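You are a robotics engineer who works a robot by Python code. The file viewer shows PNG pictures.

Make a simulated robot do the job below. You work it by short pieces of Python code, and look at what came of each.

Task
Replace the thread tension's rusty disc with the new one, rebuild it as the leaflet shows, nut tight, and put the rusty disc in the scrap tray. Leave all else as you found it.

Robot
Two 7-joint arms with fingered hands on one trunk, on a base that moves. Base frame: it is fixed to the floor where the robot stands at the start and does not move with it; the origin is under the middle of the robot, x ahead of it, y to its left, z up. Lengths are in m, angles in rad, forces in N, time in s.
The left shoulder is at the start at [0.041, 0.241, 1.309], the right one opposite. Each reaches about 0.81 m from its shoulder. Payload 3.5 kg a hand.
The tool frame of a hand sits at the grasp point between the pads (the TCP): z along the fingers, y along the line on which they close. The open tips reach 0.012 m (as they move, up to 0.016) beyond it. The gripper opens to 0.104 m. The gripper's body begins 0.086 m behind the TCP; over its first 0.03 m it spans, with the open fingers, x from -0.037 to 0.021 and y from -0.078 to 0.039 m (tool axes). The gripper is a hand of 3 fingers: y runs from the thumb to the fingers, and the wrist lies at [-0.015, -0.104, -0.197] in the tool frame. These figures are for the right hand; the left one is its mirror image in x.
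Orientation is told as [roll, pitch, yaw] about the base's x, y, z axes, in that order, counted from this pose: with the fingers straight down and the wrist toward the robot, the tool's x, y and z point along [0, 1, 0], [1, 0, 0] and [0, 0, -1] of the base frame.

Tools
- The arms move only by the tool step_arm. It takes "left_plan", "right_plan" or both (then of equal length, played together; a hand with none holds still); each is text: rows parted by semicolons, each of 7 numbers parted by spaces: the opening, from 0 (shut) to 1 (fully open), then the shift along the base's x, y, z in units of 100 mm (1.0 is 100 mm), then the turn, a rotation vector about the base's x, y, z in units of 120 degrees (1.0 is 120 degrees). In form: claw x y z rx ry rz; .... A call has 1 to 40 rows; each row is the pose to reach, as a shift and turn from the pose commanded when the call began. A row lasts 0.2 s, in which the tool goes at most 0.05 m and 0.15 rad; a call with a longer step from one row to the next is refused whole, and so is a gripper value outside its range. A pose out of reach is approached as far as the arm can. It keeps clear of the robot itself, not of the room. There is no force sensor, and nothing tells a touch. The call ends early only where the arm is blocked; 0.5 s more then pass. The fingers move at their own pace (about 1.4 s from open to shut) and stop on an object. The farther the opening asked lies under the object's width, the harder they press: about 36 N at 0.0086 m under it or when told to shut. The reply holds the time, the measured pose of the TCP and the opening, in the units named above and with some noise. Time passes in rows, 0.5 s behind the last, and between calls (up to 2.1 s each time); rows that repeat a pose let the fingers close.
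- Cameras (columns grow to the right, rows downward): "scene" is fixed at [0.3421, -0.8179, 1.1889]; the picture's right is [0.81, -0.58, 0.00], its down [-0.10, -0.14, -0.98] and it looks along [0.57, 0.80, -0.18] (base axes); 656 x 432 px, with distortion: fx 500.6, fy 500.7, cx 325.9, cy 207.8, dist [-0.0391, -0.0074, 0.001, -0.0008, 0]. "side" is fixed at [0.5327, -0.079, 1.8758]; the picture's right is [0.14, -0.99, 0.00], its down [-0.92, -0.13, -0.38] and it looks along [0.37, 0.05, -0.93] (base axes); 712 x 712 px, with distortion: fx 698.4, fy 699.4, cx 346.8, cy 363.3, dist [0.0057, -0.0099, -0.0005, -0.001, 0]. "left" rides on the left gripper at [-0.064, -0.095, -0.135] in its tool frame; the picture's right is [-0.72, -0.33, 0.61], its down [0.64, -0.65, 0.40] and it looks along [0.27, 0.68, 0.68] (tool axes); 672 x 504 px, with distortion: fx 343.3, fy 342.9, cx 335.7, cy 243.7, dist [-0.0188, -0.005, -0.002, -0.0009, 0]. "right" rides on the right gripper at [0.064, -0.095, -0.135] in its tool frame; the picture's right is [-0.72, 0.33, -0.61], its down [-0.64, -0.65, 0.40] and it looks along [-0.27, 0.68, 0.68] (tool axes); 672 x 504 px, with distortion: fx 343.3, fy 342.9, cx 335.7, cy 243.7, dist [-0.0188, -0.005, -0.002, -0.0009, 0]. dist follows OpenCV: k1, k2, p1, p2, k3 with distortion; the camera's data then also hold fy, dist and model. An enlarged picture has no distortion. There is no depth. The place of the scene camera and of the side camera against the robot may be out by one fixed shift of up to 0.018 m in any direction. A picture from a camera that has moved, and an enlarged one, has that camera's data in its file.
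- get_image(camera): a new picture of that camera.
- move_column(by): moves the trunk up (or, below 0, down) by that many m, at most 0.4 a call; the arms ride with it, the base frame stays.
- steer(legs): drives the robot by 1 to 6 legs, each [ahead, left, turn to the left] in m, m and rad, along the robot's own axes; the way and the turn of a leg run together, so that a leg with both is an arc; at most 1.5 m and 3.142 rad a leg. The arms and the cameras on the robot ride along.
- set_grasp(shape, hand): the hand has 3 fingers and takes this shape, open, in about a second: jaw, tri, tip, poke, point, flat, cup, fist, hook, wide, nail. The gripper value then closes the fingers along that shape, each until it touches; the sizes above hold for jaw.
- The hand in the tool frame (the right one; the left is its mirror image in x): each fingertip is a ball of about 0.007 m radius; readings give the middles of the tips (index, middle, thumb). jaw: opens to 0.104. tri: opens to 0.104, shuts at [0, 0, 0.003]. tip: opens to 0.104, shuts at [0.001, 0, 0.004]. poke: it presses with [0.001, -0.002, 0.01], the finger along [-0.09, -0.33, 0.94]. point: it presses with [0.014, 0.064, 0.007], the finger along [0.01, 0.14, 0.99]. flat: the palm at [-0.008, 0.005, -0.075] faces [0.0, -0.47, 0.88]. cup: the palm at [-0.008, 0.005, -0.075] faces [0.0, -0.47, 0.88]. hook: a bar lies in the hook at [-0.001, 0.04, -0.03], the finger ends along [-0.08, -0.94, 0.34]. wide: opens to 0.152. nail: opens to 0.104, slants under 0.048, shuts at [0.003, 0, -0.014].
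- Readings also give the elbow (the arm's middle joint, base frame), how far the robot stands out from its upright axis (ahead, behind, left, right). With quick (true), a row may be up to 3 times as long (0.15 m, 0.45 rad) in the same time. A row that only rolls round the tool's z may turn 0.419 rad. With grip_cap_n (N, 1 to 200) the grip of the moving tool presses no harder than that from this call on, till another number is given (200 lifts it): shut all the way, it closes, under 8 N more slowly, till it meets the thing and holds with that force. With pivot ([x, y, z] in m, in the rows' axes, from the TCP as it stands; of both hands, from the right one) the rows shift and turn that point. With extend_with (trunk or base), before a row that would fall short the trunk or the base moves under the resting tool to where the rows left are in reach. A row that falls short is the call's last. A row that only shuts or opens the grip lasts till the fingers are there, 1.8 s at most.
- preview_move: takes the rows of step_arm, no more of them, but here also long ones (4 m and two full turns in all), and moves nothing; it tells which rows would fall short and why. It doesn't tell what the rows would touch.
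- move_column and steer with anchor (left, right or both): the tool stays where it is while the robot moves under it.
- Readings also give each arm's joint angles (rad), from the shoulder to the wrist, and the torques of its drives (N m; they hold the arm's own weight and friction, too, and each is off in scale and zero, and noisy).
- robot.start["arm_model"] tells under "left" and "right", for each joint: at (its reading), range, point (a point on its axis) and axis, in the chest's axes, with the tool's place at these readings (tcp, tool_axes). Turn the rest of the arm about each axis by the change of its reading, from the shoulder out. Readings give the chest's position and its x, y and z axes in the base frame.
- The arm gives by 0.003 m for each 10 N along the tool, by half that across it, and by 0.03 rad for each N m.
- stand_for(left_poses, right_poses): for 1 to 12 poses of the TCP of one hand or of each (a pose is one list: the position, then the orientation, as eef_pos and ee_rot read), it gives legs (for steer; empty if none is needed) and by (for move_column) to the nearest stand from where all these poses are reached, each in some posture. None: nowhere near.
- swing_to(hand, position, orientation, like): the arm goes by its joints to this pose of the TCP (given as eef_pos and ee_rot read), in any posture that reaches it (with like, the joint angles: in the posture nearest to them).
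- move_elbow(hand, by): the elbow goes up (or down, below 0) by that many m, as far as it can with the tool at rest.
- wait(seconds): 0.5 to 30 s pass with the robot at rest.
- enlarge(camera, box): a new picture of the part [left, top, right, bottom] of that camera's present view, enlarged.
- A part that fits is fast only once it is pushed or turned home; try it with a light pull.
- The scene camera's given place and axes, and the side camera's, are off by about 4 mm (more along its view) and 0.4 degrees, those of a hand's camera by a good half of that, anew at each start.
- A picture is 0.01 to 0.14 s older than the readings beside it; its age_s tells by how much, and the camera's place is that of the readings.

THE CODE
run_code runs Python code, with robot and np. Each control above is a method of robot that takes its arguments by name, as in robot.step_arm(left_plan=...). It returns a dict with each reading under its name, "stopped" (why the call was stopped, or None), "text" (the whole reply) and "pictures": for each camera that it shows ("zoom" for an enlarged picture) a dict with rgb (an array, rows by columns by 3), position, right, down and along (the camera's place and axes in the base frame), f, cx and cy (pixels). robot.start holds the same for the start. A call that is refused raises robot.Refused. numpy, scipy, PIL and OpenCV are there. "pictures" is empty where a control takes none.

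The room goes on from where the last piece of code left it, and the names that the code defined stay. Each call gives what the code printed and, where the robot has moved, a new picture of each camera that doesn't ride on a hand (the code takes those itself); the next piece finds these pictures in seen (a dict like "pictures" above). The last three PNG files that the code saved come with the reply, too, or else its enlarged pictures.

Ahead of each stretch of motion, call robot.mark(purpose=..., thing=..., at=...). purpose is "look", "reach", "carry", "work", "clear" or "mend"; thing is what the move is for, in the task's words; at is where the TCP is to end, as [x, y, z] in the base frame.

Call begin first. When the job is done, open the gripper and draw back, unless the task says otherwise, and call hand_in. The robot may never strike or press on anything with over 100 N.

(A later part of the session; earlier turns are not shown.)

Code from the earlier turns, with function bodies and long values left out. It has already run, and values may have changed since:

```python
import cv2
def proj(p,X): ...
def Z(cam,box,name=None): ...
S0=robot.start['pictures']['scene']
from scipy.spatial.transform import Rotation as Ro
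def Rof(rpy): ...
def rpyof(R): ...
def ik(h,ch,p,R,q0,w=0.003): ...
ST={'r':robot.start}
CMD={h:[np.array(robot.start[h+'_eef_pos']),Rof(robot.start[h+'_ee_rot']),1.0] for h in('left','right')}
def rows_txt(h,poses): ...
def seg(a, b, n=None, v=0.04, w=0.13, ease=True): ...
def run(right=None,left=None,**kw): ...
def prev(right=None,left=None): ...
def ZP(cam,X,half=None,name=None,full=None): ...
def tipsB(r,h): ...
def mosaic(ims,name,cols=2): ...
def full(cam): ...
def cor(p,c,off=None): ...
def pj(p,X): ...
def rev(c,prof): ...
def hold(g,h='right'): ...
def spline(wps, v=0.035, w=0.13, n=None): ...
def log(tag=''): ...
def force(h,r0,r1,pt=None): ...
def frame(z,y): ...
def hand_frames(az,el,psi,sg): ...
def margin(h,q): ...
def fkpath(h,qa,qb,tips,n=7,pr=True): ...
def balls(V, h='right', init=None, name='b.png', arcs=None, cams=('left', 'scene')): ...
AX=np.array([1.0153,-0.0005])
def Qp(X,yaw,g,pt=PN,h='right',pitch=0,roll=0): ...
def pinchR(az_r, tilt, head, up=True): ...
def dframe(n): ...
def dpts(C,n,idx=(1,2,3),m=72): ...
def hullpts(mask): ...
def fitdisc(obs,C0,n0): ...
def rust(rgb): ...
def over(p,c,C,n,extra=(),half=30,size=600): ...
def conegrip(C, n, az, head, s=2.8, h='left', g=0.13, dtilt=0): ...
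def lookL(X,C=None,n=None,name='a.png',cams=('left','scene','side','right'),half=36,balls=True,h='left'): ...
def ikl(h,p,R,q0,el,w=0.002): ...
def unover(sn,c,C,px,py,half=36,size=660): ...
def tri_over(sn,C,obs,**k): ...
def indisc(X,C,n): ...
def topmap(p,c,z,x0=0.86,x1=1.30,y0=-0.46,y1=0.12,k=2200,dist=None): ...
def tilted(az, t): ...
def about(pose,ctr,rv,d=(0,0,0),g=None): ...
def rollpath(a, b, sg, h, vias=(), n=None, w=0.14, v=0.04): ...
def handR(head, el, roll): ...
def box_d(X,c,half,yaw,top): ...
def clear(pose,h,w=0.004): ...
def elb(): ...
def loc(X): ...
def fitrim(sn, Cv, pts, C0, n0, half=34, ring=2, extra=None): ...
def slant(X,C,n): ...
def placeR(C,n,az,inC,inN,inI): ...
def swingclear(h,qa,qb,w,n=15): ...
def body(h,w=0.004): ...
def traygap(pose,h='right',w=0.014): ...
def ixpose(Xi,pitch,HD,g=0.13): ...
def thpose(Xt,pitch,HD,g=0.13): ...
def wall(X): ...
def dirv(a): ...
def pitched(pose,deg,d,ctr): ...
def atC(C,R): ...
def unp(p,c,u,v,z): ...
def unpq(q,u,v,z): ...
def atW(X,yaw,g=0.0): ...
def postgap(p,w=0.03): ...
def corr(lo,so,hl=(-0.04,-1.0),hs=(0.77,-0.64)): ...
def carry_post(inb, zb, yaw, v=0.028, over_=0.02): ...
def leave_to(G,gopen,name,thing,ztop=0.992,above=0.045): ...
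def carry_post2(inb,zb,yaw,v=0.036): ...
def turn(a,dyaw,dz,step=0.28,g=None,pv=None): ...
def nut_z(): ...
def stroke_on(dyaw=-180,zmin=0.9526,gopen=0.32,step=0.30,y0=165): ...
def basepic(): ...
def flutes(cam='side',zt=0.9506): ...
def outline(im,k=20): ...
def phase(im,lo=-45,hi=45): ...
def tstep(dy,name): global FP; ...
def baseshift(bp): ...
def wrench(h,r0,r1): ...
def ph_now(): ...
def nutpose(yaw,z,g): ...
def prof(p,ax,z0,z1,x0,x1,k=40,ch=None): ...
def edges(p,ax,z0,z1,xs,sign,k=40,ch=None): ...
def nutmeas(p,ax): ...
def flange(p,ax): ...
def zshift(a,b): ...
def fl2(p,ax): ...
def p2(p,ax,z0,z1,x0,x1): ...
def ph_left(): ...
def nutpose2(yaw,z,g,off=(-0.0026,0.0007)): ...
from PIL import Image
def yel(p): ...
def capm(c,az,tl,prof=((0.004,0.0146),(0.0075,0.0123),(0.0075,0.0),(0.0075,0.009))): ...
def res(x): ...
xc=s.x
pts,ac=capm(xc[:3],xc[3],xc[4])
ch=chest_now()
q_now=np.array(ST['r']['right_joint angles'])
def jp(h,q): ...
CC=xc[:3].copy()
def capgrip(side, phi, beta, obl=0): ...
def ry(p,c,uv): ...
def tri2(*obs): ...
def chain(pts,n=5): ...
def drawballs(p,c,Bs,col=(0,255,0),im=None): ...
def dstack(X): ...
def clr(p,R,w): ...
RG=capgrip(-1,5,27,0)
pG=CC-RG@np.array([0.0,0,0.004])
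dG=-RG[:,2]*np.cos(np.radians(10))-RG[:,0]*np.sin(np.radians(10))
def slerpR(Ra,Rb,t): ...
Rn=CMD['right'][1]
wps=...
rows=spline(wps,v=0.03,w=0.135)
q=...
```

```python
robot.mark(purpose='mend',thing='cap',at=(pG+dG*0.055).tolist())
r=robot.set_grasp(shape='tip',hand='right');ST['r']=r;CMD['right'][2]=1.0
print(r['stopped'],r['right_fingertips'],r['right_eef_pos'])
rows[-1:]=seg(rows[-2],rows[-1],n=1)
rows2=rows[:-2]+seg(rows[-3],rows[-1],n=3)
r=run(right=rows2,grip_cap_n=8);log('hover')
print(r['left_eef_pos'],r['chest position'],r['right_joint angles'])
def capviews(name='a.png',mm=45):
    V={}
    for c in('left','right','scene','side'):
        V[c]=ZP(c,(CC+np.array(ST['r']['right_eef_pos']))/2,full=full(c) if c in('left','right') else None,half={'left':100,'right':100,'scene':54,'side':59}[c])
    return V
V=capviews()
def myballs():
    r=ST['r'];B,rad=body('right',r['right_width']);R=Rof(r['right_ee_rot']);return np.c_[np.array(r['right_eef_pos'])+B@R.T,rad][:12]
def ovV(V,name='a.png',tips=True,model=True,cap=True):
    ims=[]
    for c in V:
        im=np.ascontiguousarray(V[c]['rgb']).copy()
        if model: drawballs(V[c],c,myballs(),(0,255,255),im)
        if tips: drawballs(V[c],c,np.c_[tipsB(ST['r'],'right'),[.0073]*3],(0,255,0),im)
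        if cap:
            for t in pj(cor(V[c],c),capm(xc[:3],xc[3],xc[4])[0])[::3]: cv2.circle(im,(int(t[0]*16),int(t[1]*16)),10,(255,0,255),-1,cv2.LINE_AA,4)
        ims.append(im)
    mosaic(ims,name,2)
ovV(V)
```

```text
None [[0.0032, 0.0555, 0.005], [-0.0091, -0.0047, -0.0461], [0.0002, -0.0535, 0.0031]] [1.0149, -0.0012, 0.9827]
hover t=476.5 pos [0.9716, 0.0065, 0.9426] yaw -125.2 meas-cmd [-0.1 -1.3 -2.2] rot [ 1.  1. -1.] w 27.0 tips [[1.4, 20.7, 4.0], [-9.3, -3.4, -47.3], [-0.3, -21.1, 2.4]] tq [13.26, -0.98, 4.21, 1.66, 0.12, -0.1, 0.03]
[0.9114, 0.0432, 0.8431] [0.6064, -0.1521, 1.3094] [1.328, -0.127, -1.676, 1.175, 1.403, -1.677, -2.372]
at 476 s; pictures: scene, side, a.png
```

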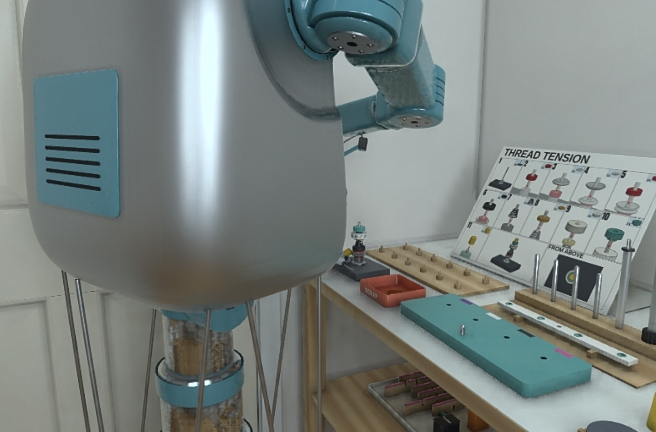

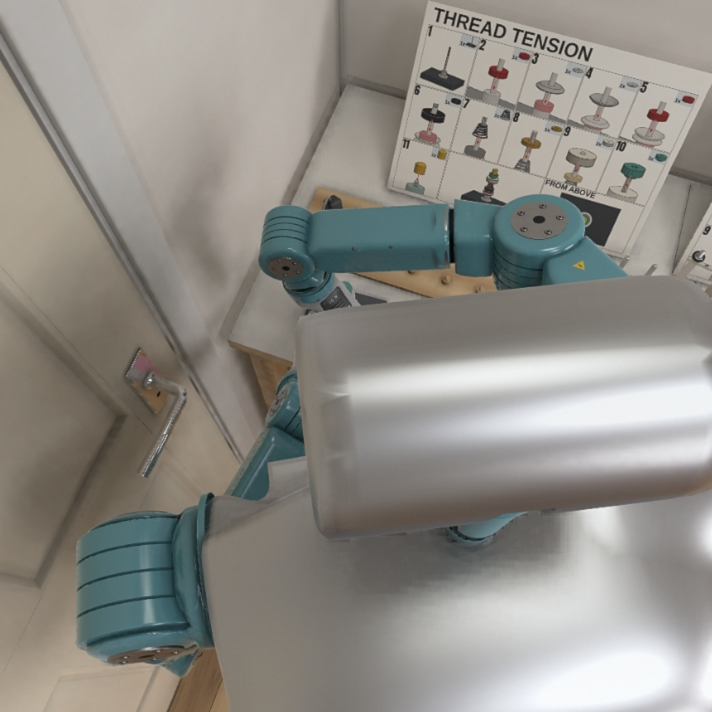

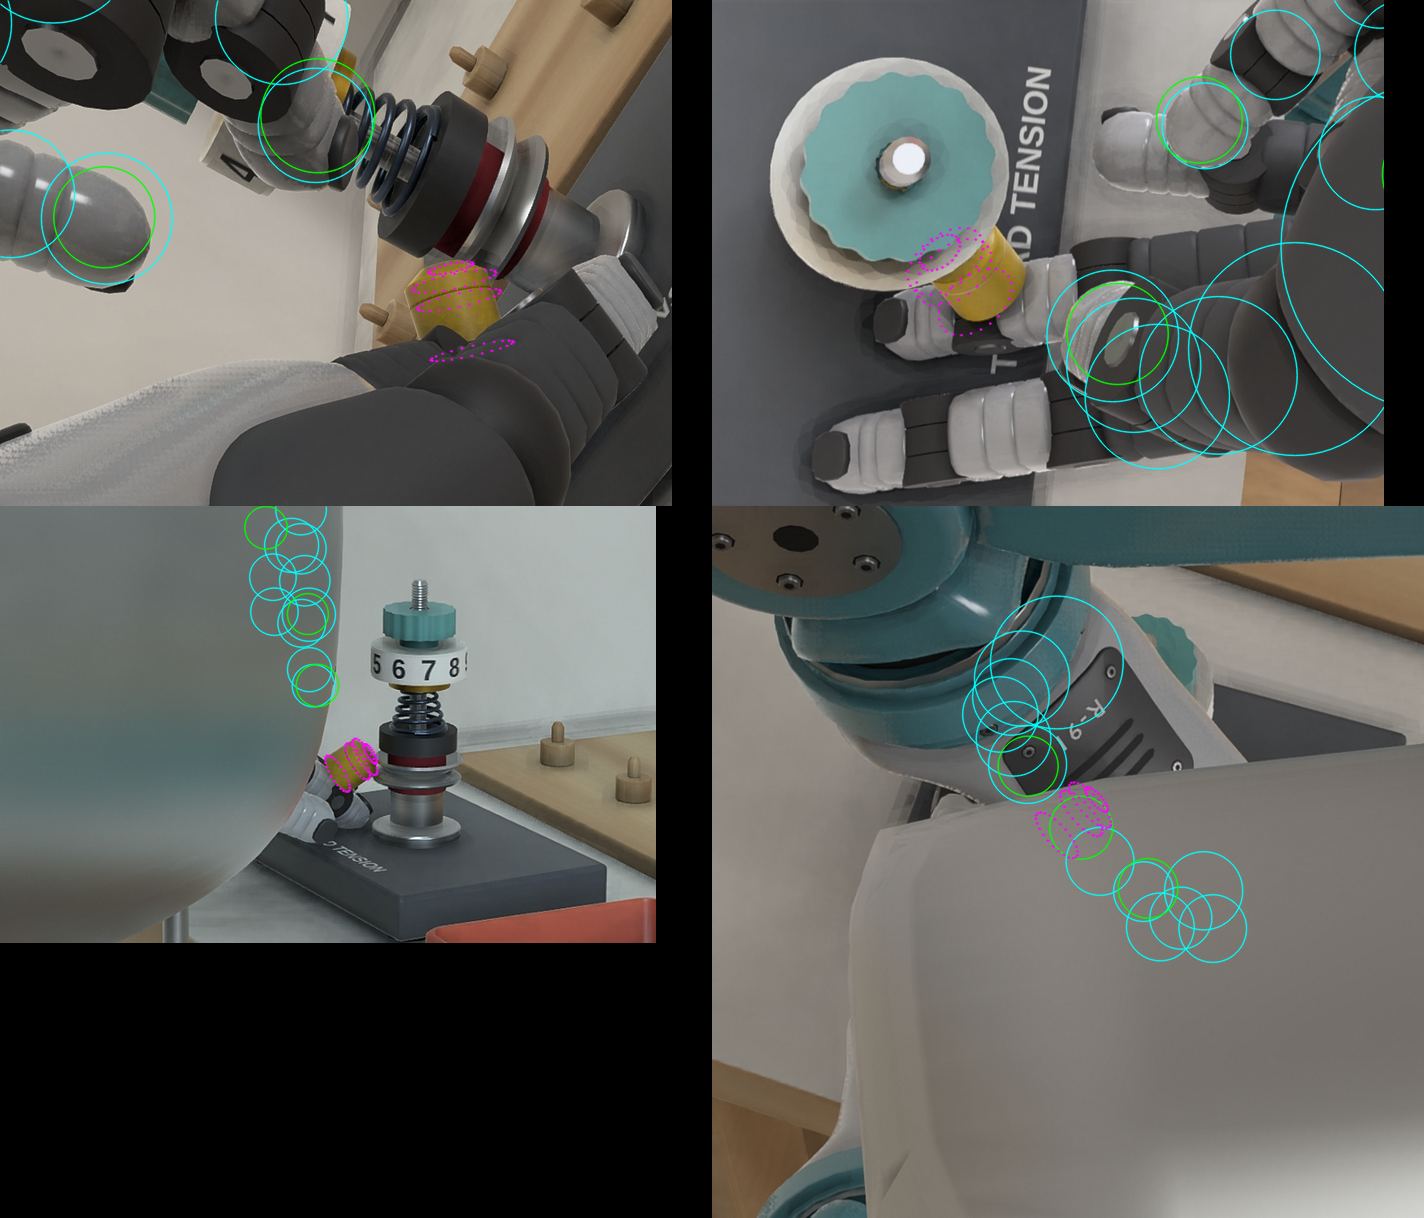

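```python
Vr=Z('right',[150,130,330,265]) if False else None
fr=full('right');fl=full('left')
Vr=ZP('right',(CC+np.r_[AX,0.94])/2,full=fr,half=56);Vr2=V['right']
Vl=ZP('left',CC,full=fl,half=56)
im=np.ascontiguousarray(Vr['rgb']).copy()
NUTP=[(0.002,0.9612),(0.0128,0.9503),(0.017,0.937),(0.017,0.925)]
for t in pj(cor(Vr,'right'),rev(np.r_[AX,0],NUTP)): cv2.circle(im,(int(t[0]*16),int(t[1]*16)),10,(255,0,0),-1,cv2.LINE_AA,4)
for t in pj(cor(Vr,'right'),capm(xc[:3],xc[3],xc[4])[0])[::2]: cv2.circle(im,(int(t[0]*16),int(t[1]*16)),10,(255,0,255),-1,cv2.LINE_AA,4)
Image.fromarray(im).resize((1344,1012),Image.BICUBIC).save('a.png')
Vt=ZP('right',tipsB(ST['r'],'right')[[0,2]].mean(0),full=fr,half=80)
im=drawballs(Vt,'right',np.c_[tipsB(ST['r'],'right'),[.007]*3])
Image.fromarray(im).resize((1344,1012),Image.BICUBIC).save('b.png')
Vlt=ZP('left',tipsB(ST['r'],'right')[[0,2]].mean(0)*0.6+0.4*CC,full=fl,half=90)
im=drawballs(Vlt,'left',np.c_[tipsB(ST['r'],'right'),[.007]*3])
for t in pj(cor(Vlt,'left'),rev(np.r_[AX,0],[(0.017,0.925),(0.017,0.937),(0.014,0.906),(0.0156,0.895),(0.0156,0.8865),(0.016,0.867)]))[::2]: cv2.circle(im,(int(t[0]*16),int(t[1]*16)),10,(255,0,0),-1,cv2.LINE_AA,4)
for t in pj(cor(Vlt,'left'),capm(xc[:3],xc[3],xc[4])[0])[::2]: cv2.circle(im,(int(t[0]*16),int(t[1]*16)),10,(255,0,255),-1,cv2.LINE_AA,4)
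Image.fromarray(im).resize((1344,1012),Image.BICUBIC).save('c.png')
for p,c in((Vr,'right'),(Vlt,'left')):
    q=cor(p,c);print(c,q['position'].round(4),q['right'].round(3),q['down'].round(3),q['f'])
```

```text
right [1.0293 0.0105 1.1141] [-0.936  0.06   0.348] [-0.017  0.977 -0.214] 2041.0
left [ 0.8003 -0.0428  0.9518] [-0.273 -0.561 -0.781] [-0.602  0.733 -0.316] 1267.4
at 476 s; pictures: a.png, b.png, c.png
```

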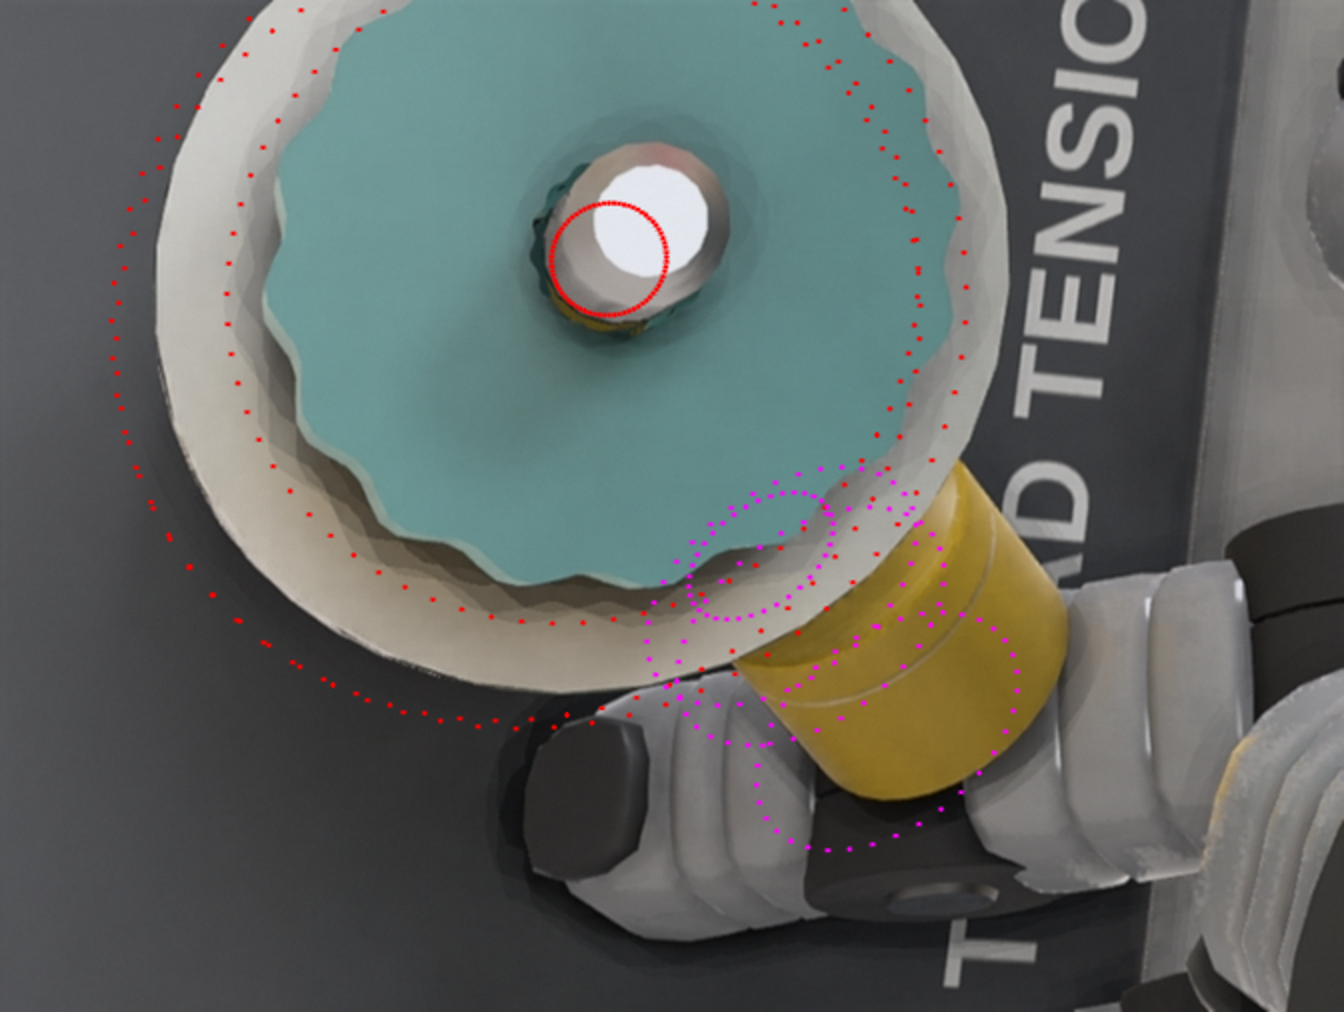

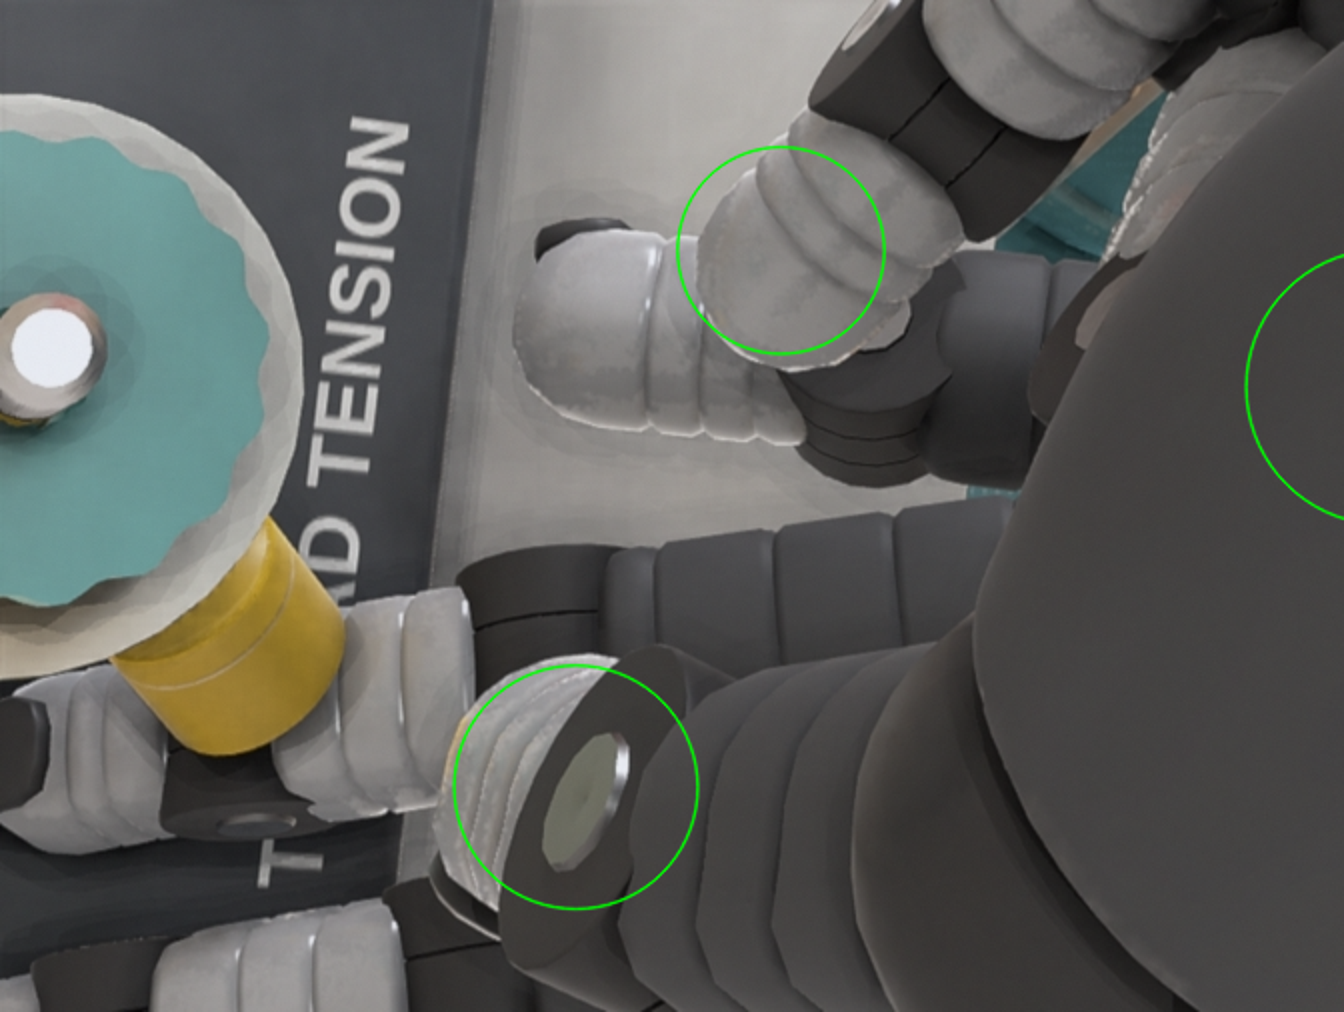

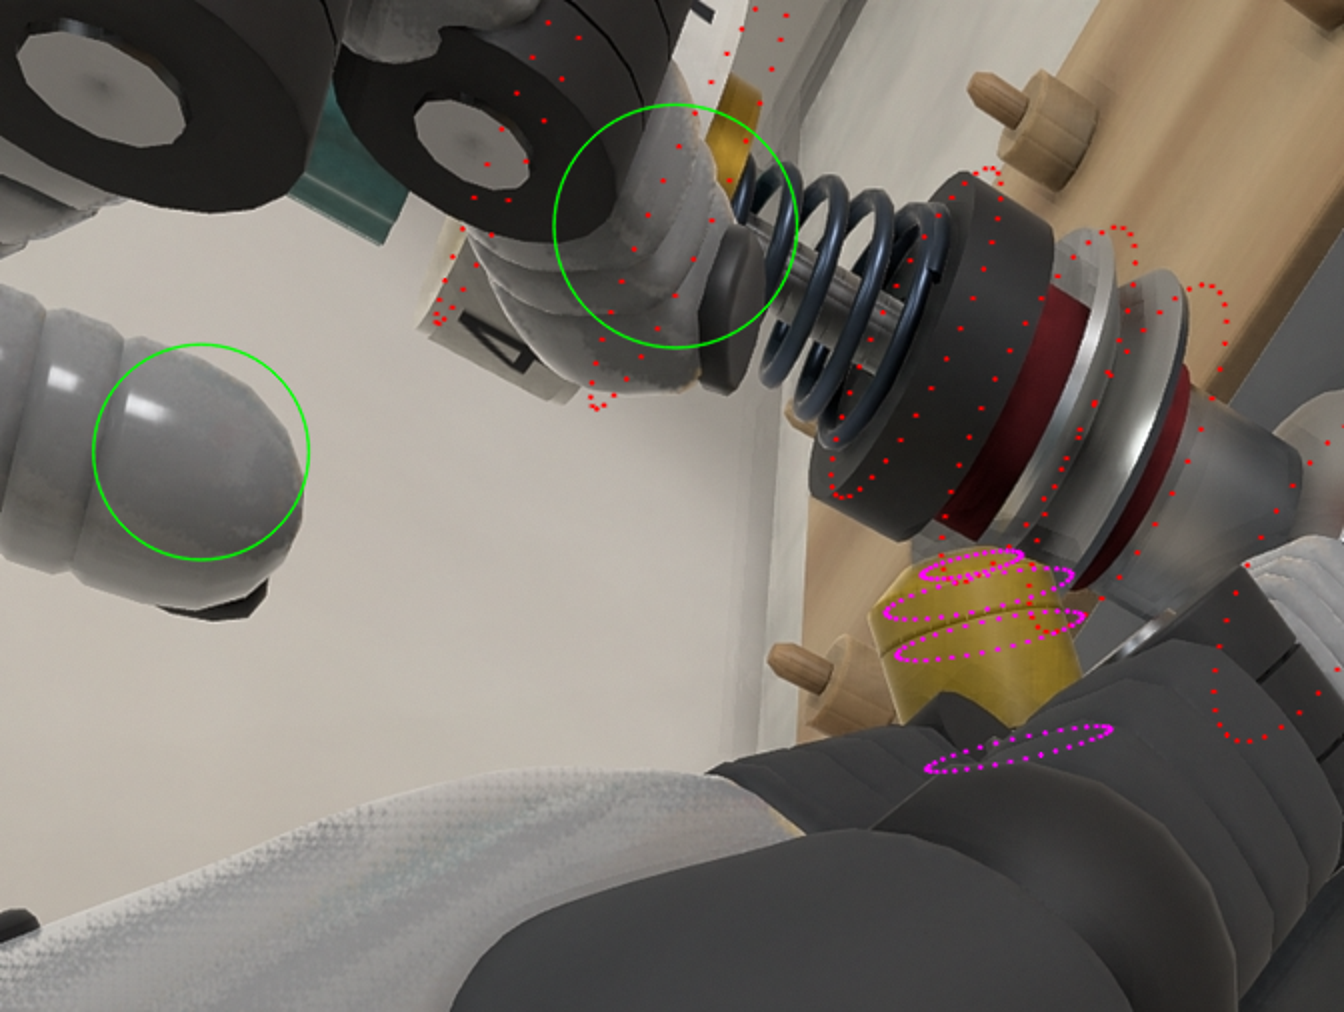

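```python
CC=np.array([0.9975,0.0145,0.8928]);xc[:3]=CC;xc[3]=np.radians(-50)
_,ac=capm(CC,xc[3],xc[4]);yh=np.array([-np.sin(xc[3]),np.cos(xc[3]),0]);xh=np.array([-np.cos(xc[3]),-np.sin(xc[3]),0])
RG=capgrip(-1,5,27,0);pG=CC-RG@np.array([0.0005,0,0.0033])
dG=-RG[:,2]*np.cos(np.radians(10))-RG[:,0]*np.sin(np.radians(10))
OFFG=np.array([0.0,-0.0016,0.0022])
robot.mark(purpose='mend',thing='cap',at=(pG+dG*0.02).tolist())
r=run(right=seg(CMD['right'],[pG+dG*0.021+OFFG,RG,0.26],n=4));log('in')
def three(k=2):
    fr=full('right');fl=full('left');tb=tipsB(ST['r'],'right')[[0,2]];M=(tb.mean(0)+CC)/2
    out={'right':ZP('right',M,full=fr,half=64),'left':ZP('left',M,full=fl,half=64)}
    u,v=proj(S0,M)[0];out['scene']=Z('scene',[u-27,v-20,u+27,v+20])
    for (c,p),n in zip(out.items(),'abc'):
        im=drawballs(p,c,np.c_[tb,[.007]*2])
        for t in pj(cor(p,c),capm(CC,xc[3],xc[4])[0])[::3]: cv2.circle(im,(int(t[0]*16),int(t[1]*16)),8,(255,0,255),-1,cv2.LINE_AA,4)
        Image.fromarray(im).resize((int(im.shape[1]*1.5),int(im.shape[0]*1.5)),Image.BICUBIC).save(n+'.png')
        q=cor(p,c);print(c,'right',q['right'].round(2),'down',q['down'].round(2),'px/mm %.1f'%(1.5*q['f']/((M-q['position'])@q['along'])/1000))
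    return out
V3=three()
```

```text
in t=478.0 pos [0.9874, 0.0095, 0.9169] yaw -123.9 meas-cmd [ 0.9 -0.4  0.4] rot [ 0.  0. -2.] w 27.0 tips [[1.4, 20.7, 4.0], [-9.3, -3.4, -47.3], [-0.3, -21.1, 2.4]] tq [12.67, -2.25, 3.68, 1.48, 0.05, -0.08, -0.04]
right right [-0.94  0.04  0.35] down [-0.04  0.98 -0.21] px/mm 14.4
left right [-0.27 -0.56 -0.78] down [-0.6   0.73 -0.31] px/mm 14.0
scene right [ 0.81 -0.58  0.  ] down [-0.1  -0.14 -0.98] px/mm 7.5
at 478 s; pictures: scene, side, a.png, b.png, c.png
```

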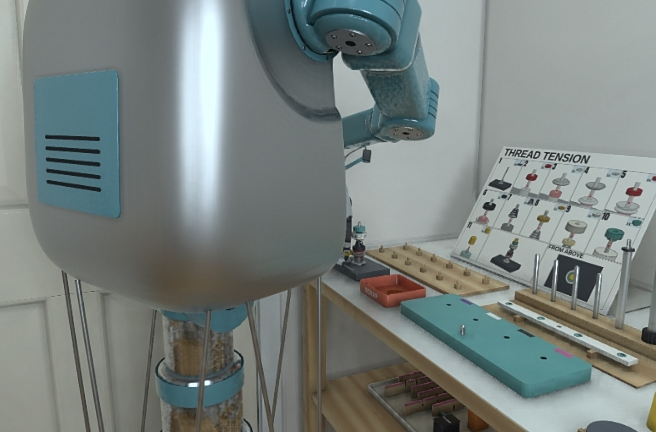

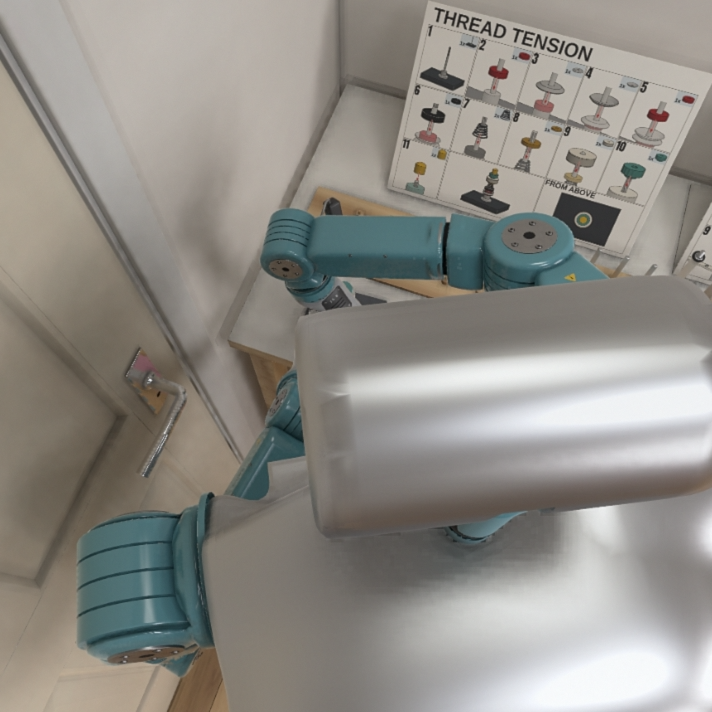

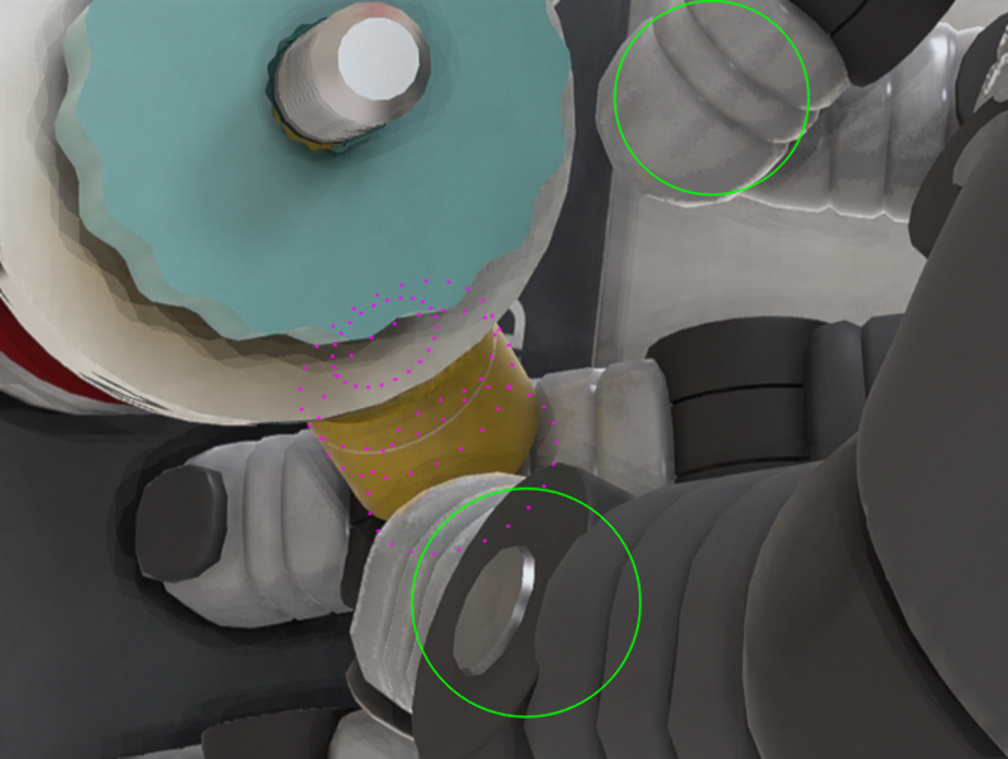

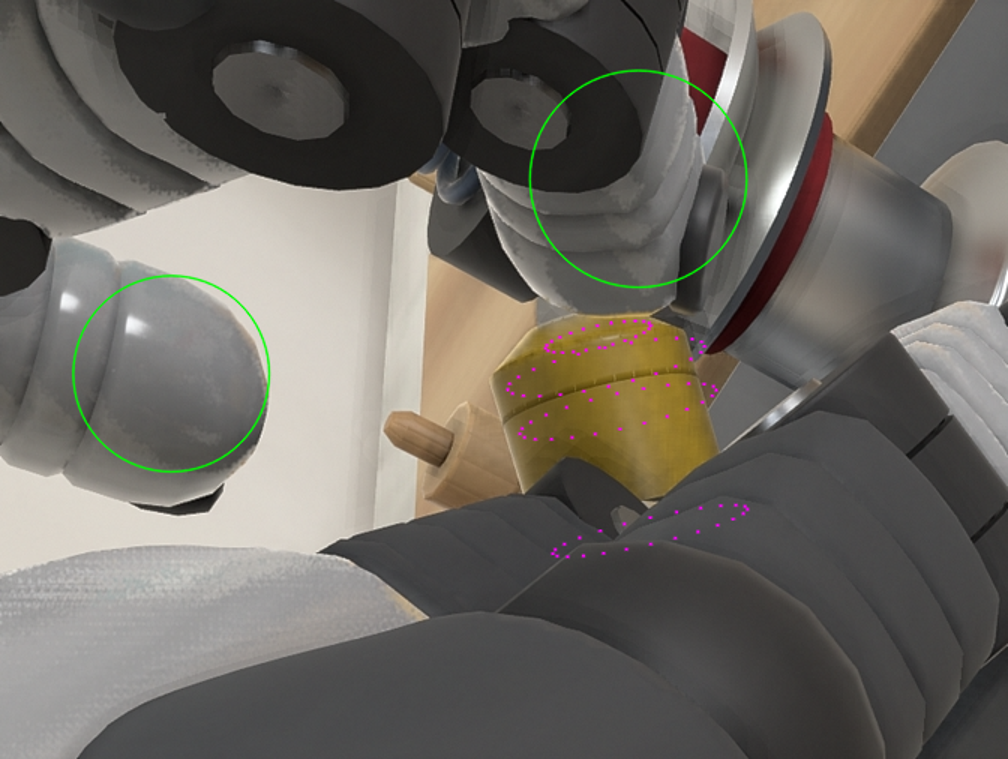

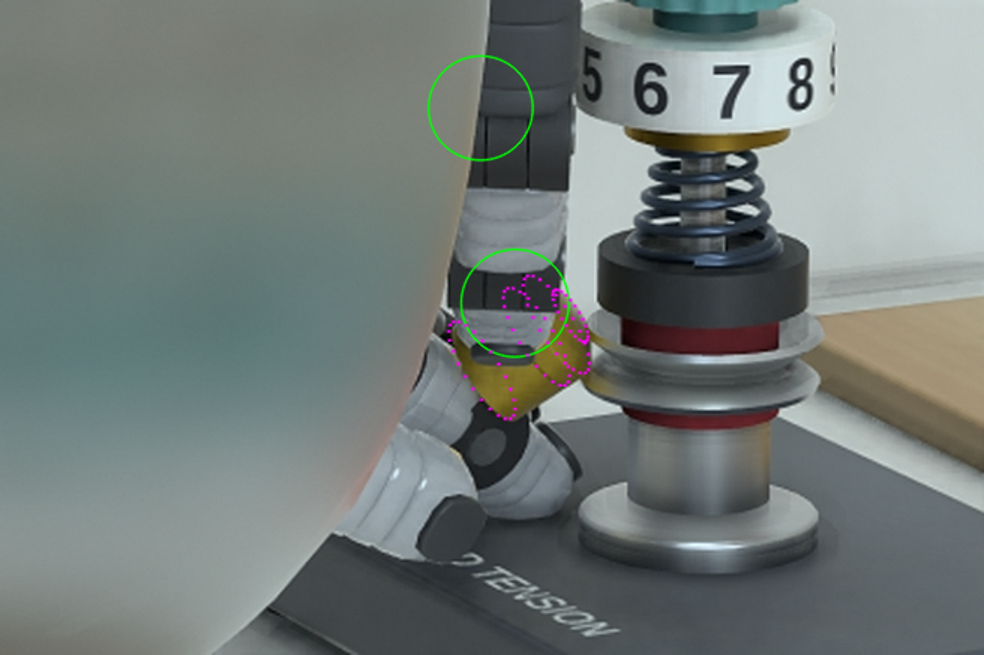

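```python
OFFG=np.array([0.0,-0.0016,0.0003])
robot.mark(purpose='mend',thing='cap',at=(pG+OFFG).tolist())
r=run(right=seg(CMD['right'],[pG+dG*0.001+OFFG,RG,0.26],n=4));log('at')
rA=r
V3=three()
```

```text
at t=479.2 pos [0.9944, 0.0129, 0.8983] yaw -123.9 meas-cmd [-1.2  0.6  1.4] rot [-2.  1. -2.] w 27.0 tips [[1.4, 20.7, 4.0], [-9.3, -3.4, -47.3], [-0.3, -21.1, 2.4]] tq [12.95, -1.68, 3.43, 1.78, 0.04, -0.13, 0.03]
right right [-0.94  0.04  0.35] down [-0.04  0.98 -0.21] px/mm 15.1
left right [-0.27 -0.56 -0.78] down [-0.6   0.73 -0.32] px/mm 13.4
scene right [ 0.81 -0.58  0.  ] down [-0.1  -0.14 -0.98] px/mm 7.5
at 479 s; pictures: scene, side, a.png, b.png, c.png
```

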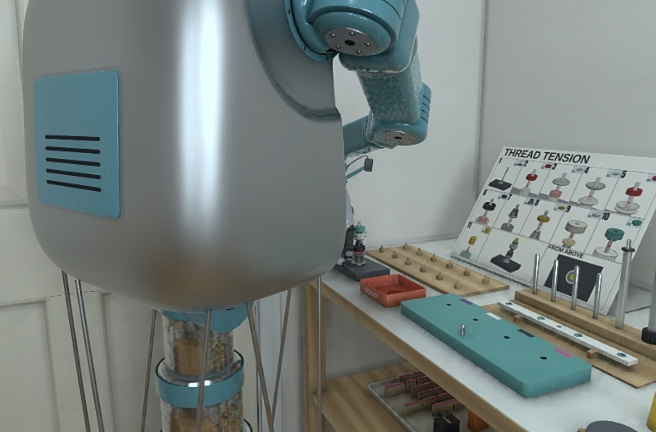

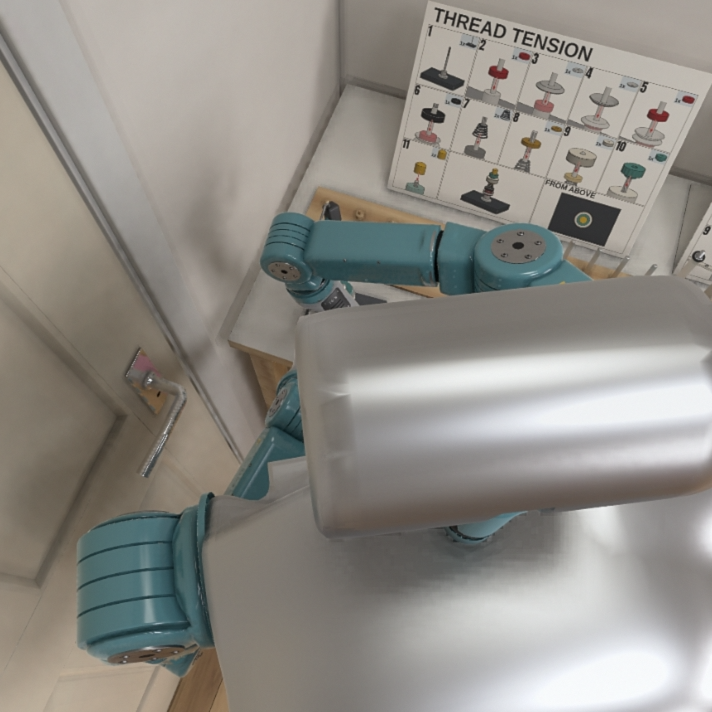

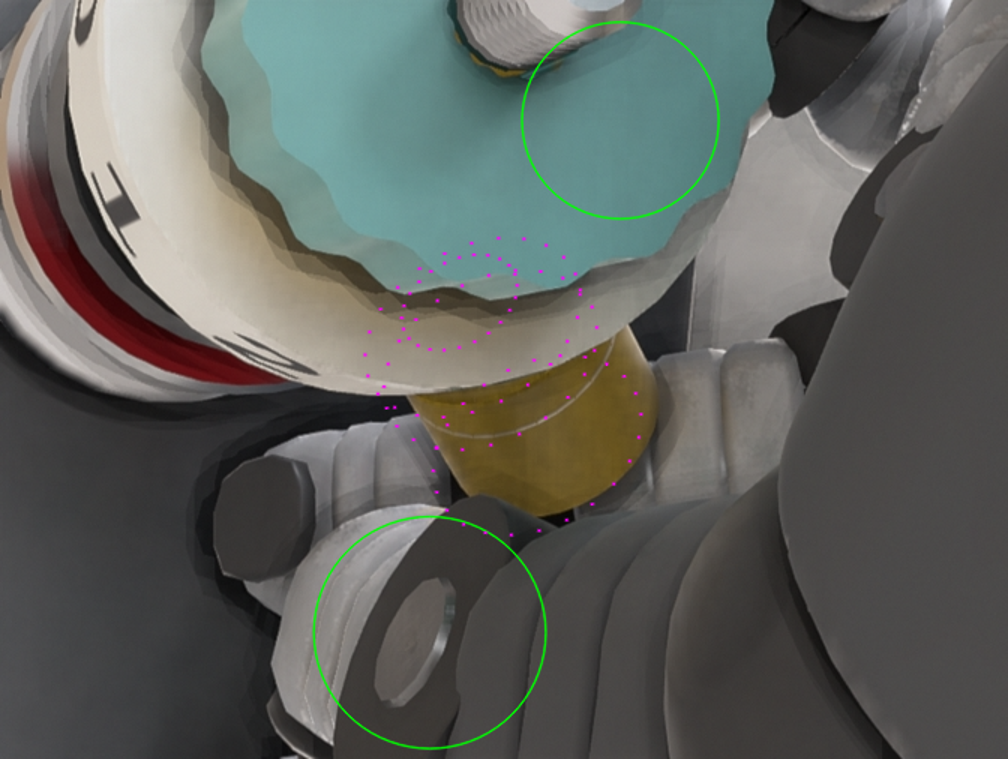

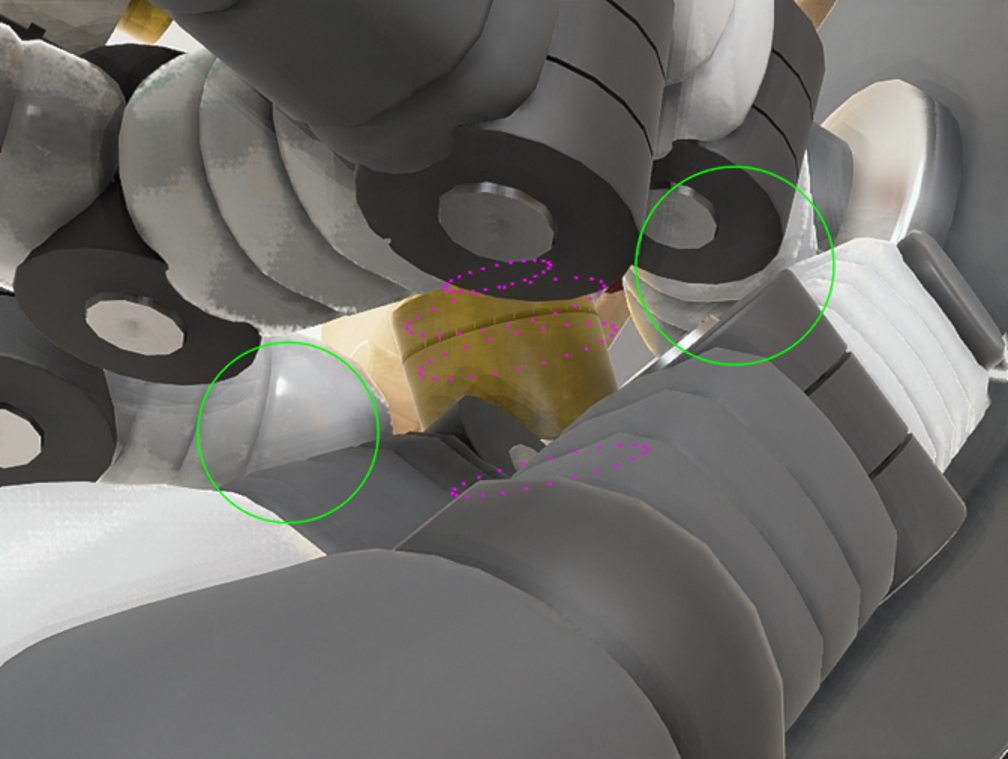

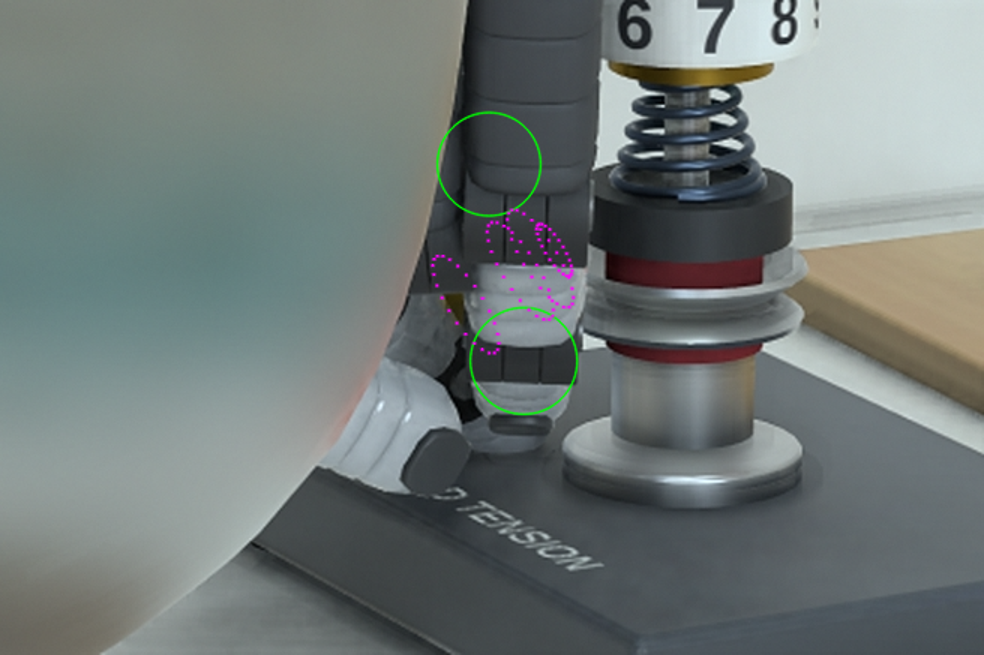

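```python
r=run(right=hold(0.0),grip_cap_n=7);log('shut')
print(force('right',rA,r))
V3=three()
```

```text
shut t=480.8 pos [0.9942, 0.013, 0.8979] yaw -123.9 meas-cmd [-1.4  0.7  1. ] rot [ 0.  0. -2.] w 10.0 tips [[0.7, 10.9, 3.6], [-8.9, -4.3, -52.2], [0.3, -12.7, 3.4]] tq [13.58, -1.52, 3.56, 1.86, 0.12, -0.16, -0.01]
[ 0.1857  0.0129 -1.049 ]
right right [-0.94  0.04  0.35] down [-0.04  0.98 -0.21] px/mm 15.2
left right [-0.27 -0.56 -0.78] down [-0.6   0.73 -0.31] px/mm 13.4
scene right [ 0.81 -0.58  0.  ] down [-0.1  -0.14 -0.98] px/mm 7.5
at 481 s; pictures: scene, side, a.png, b.png, c.png
```

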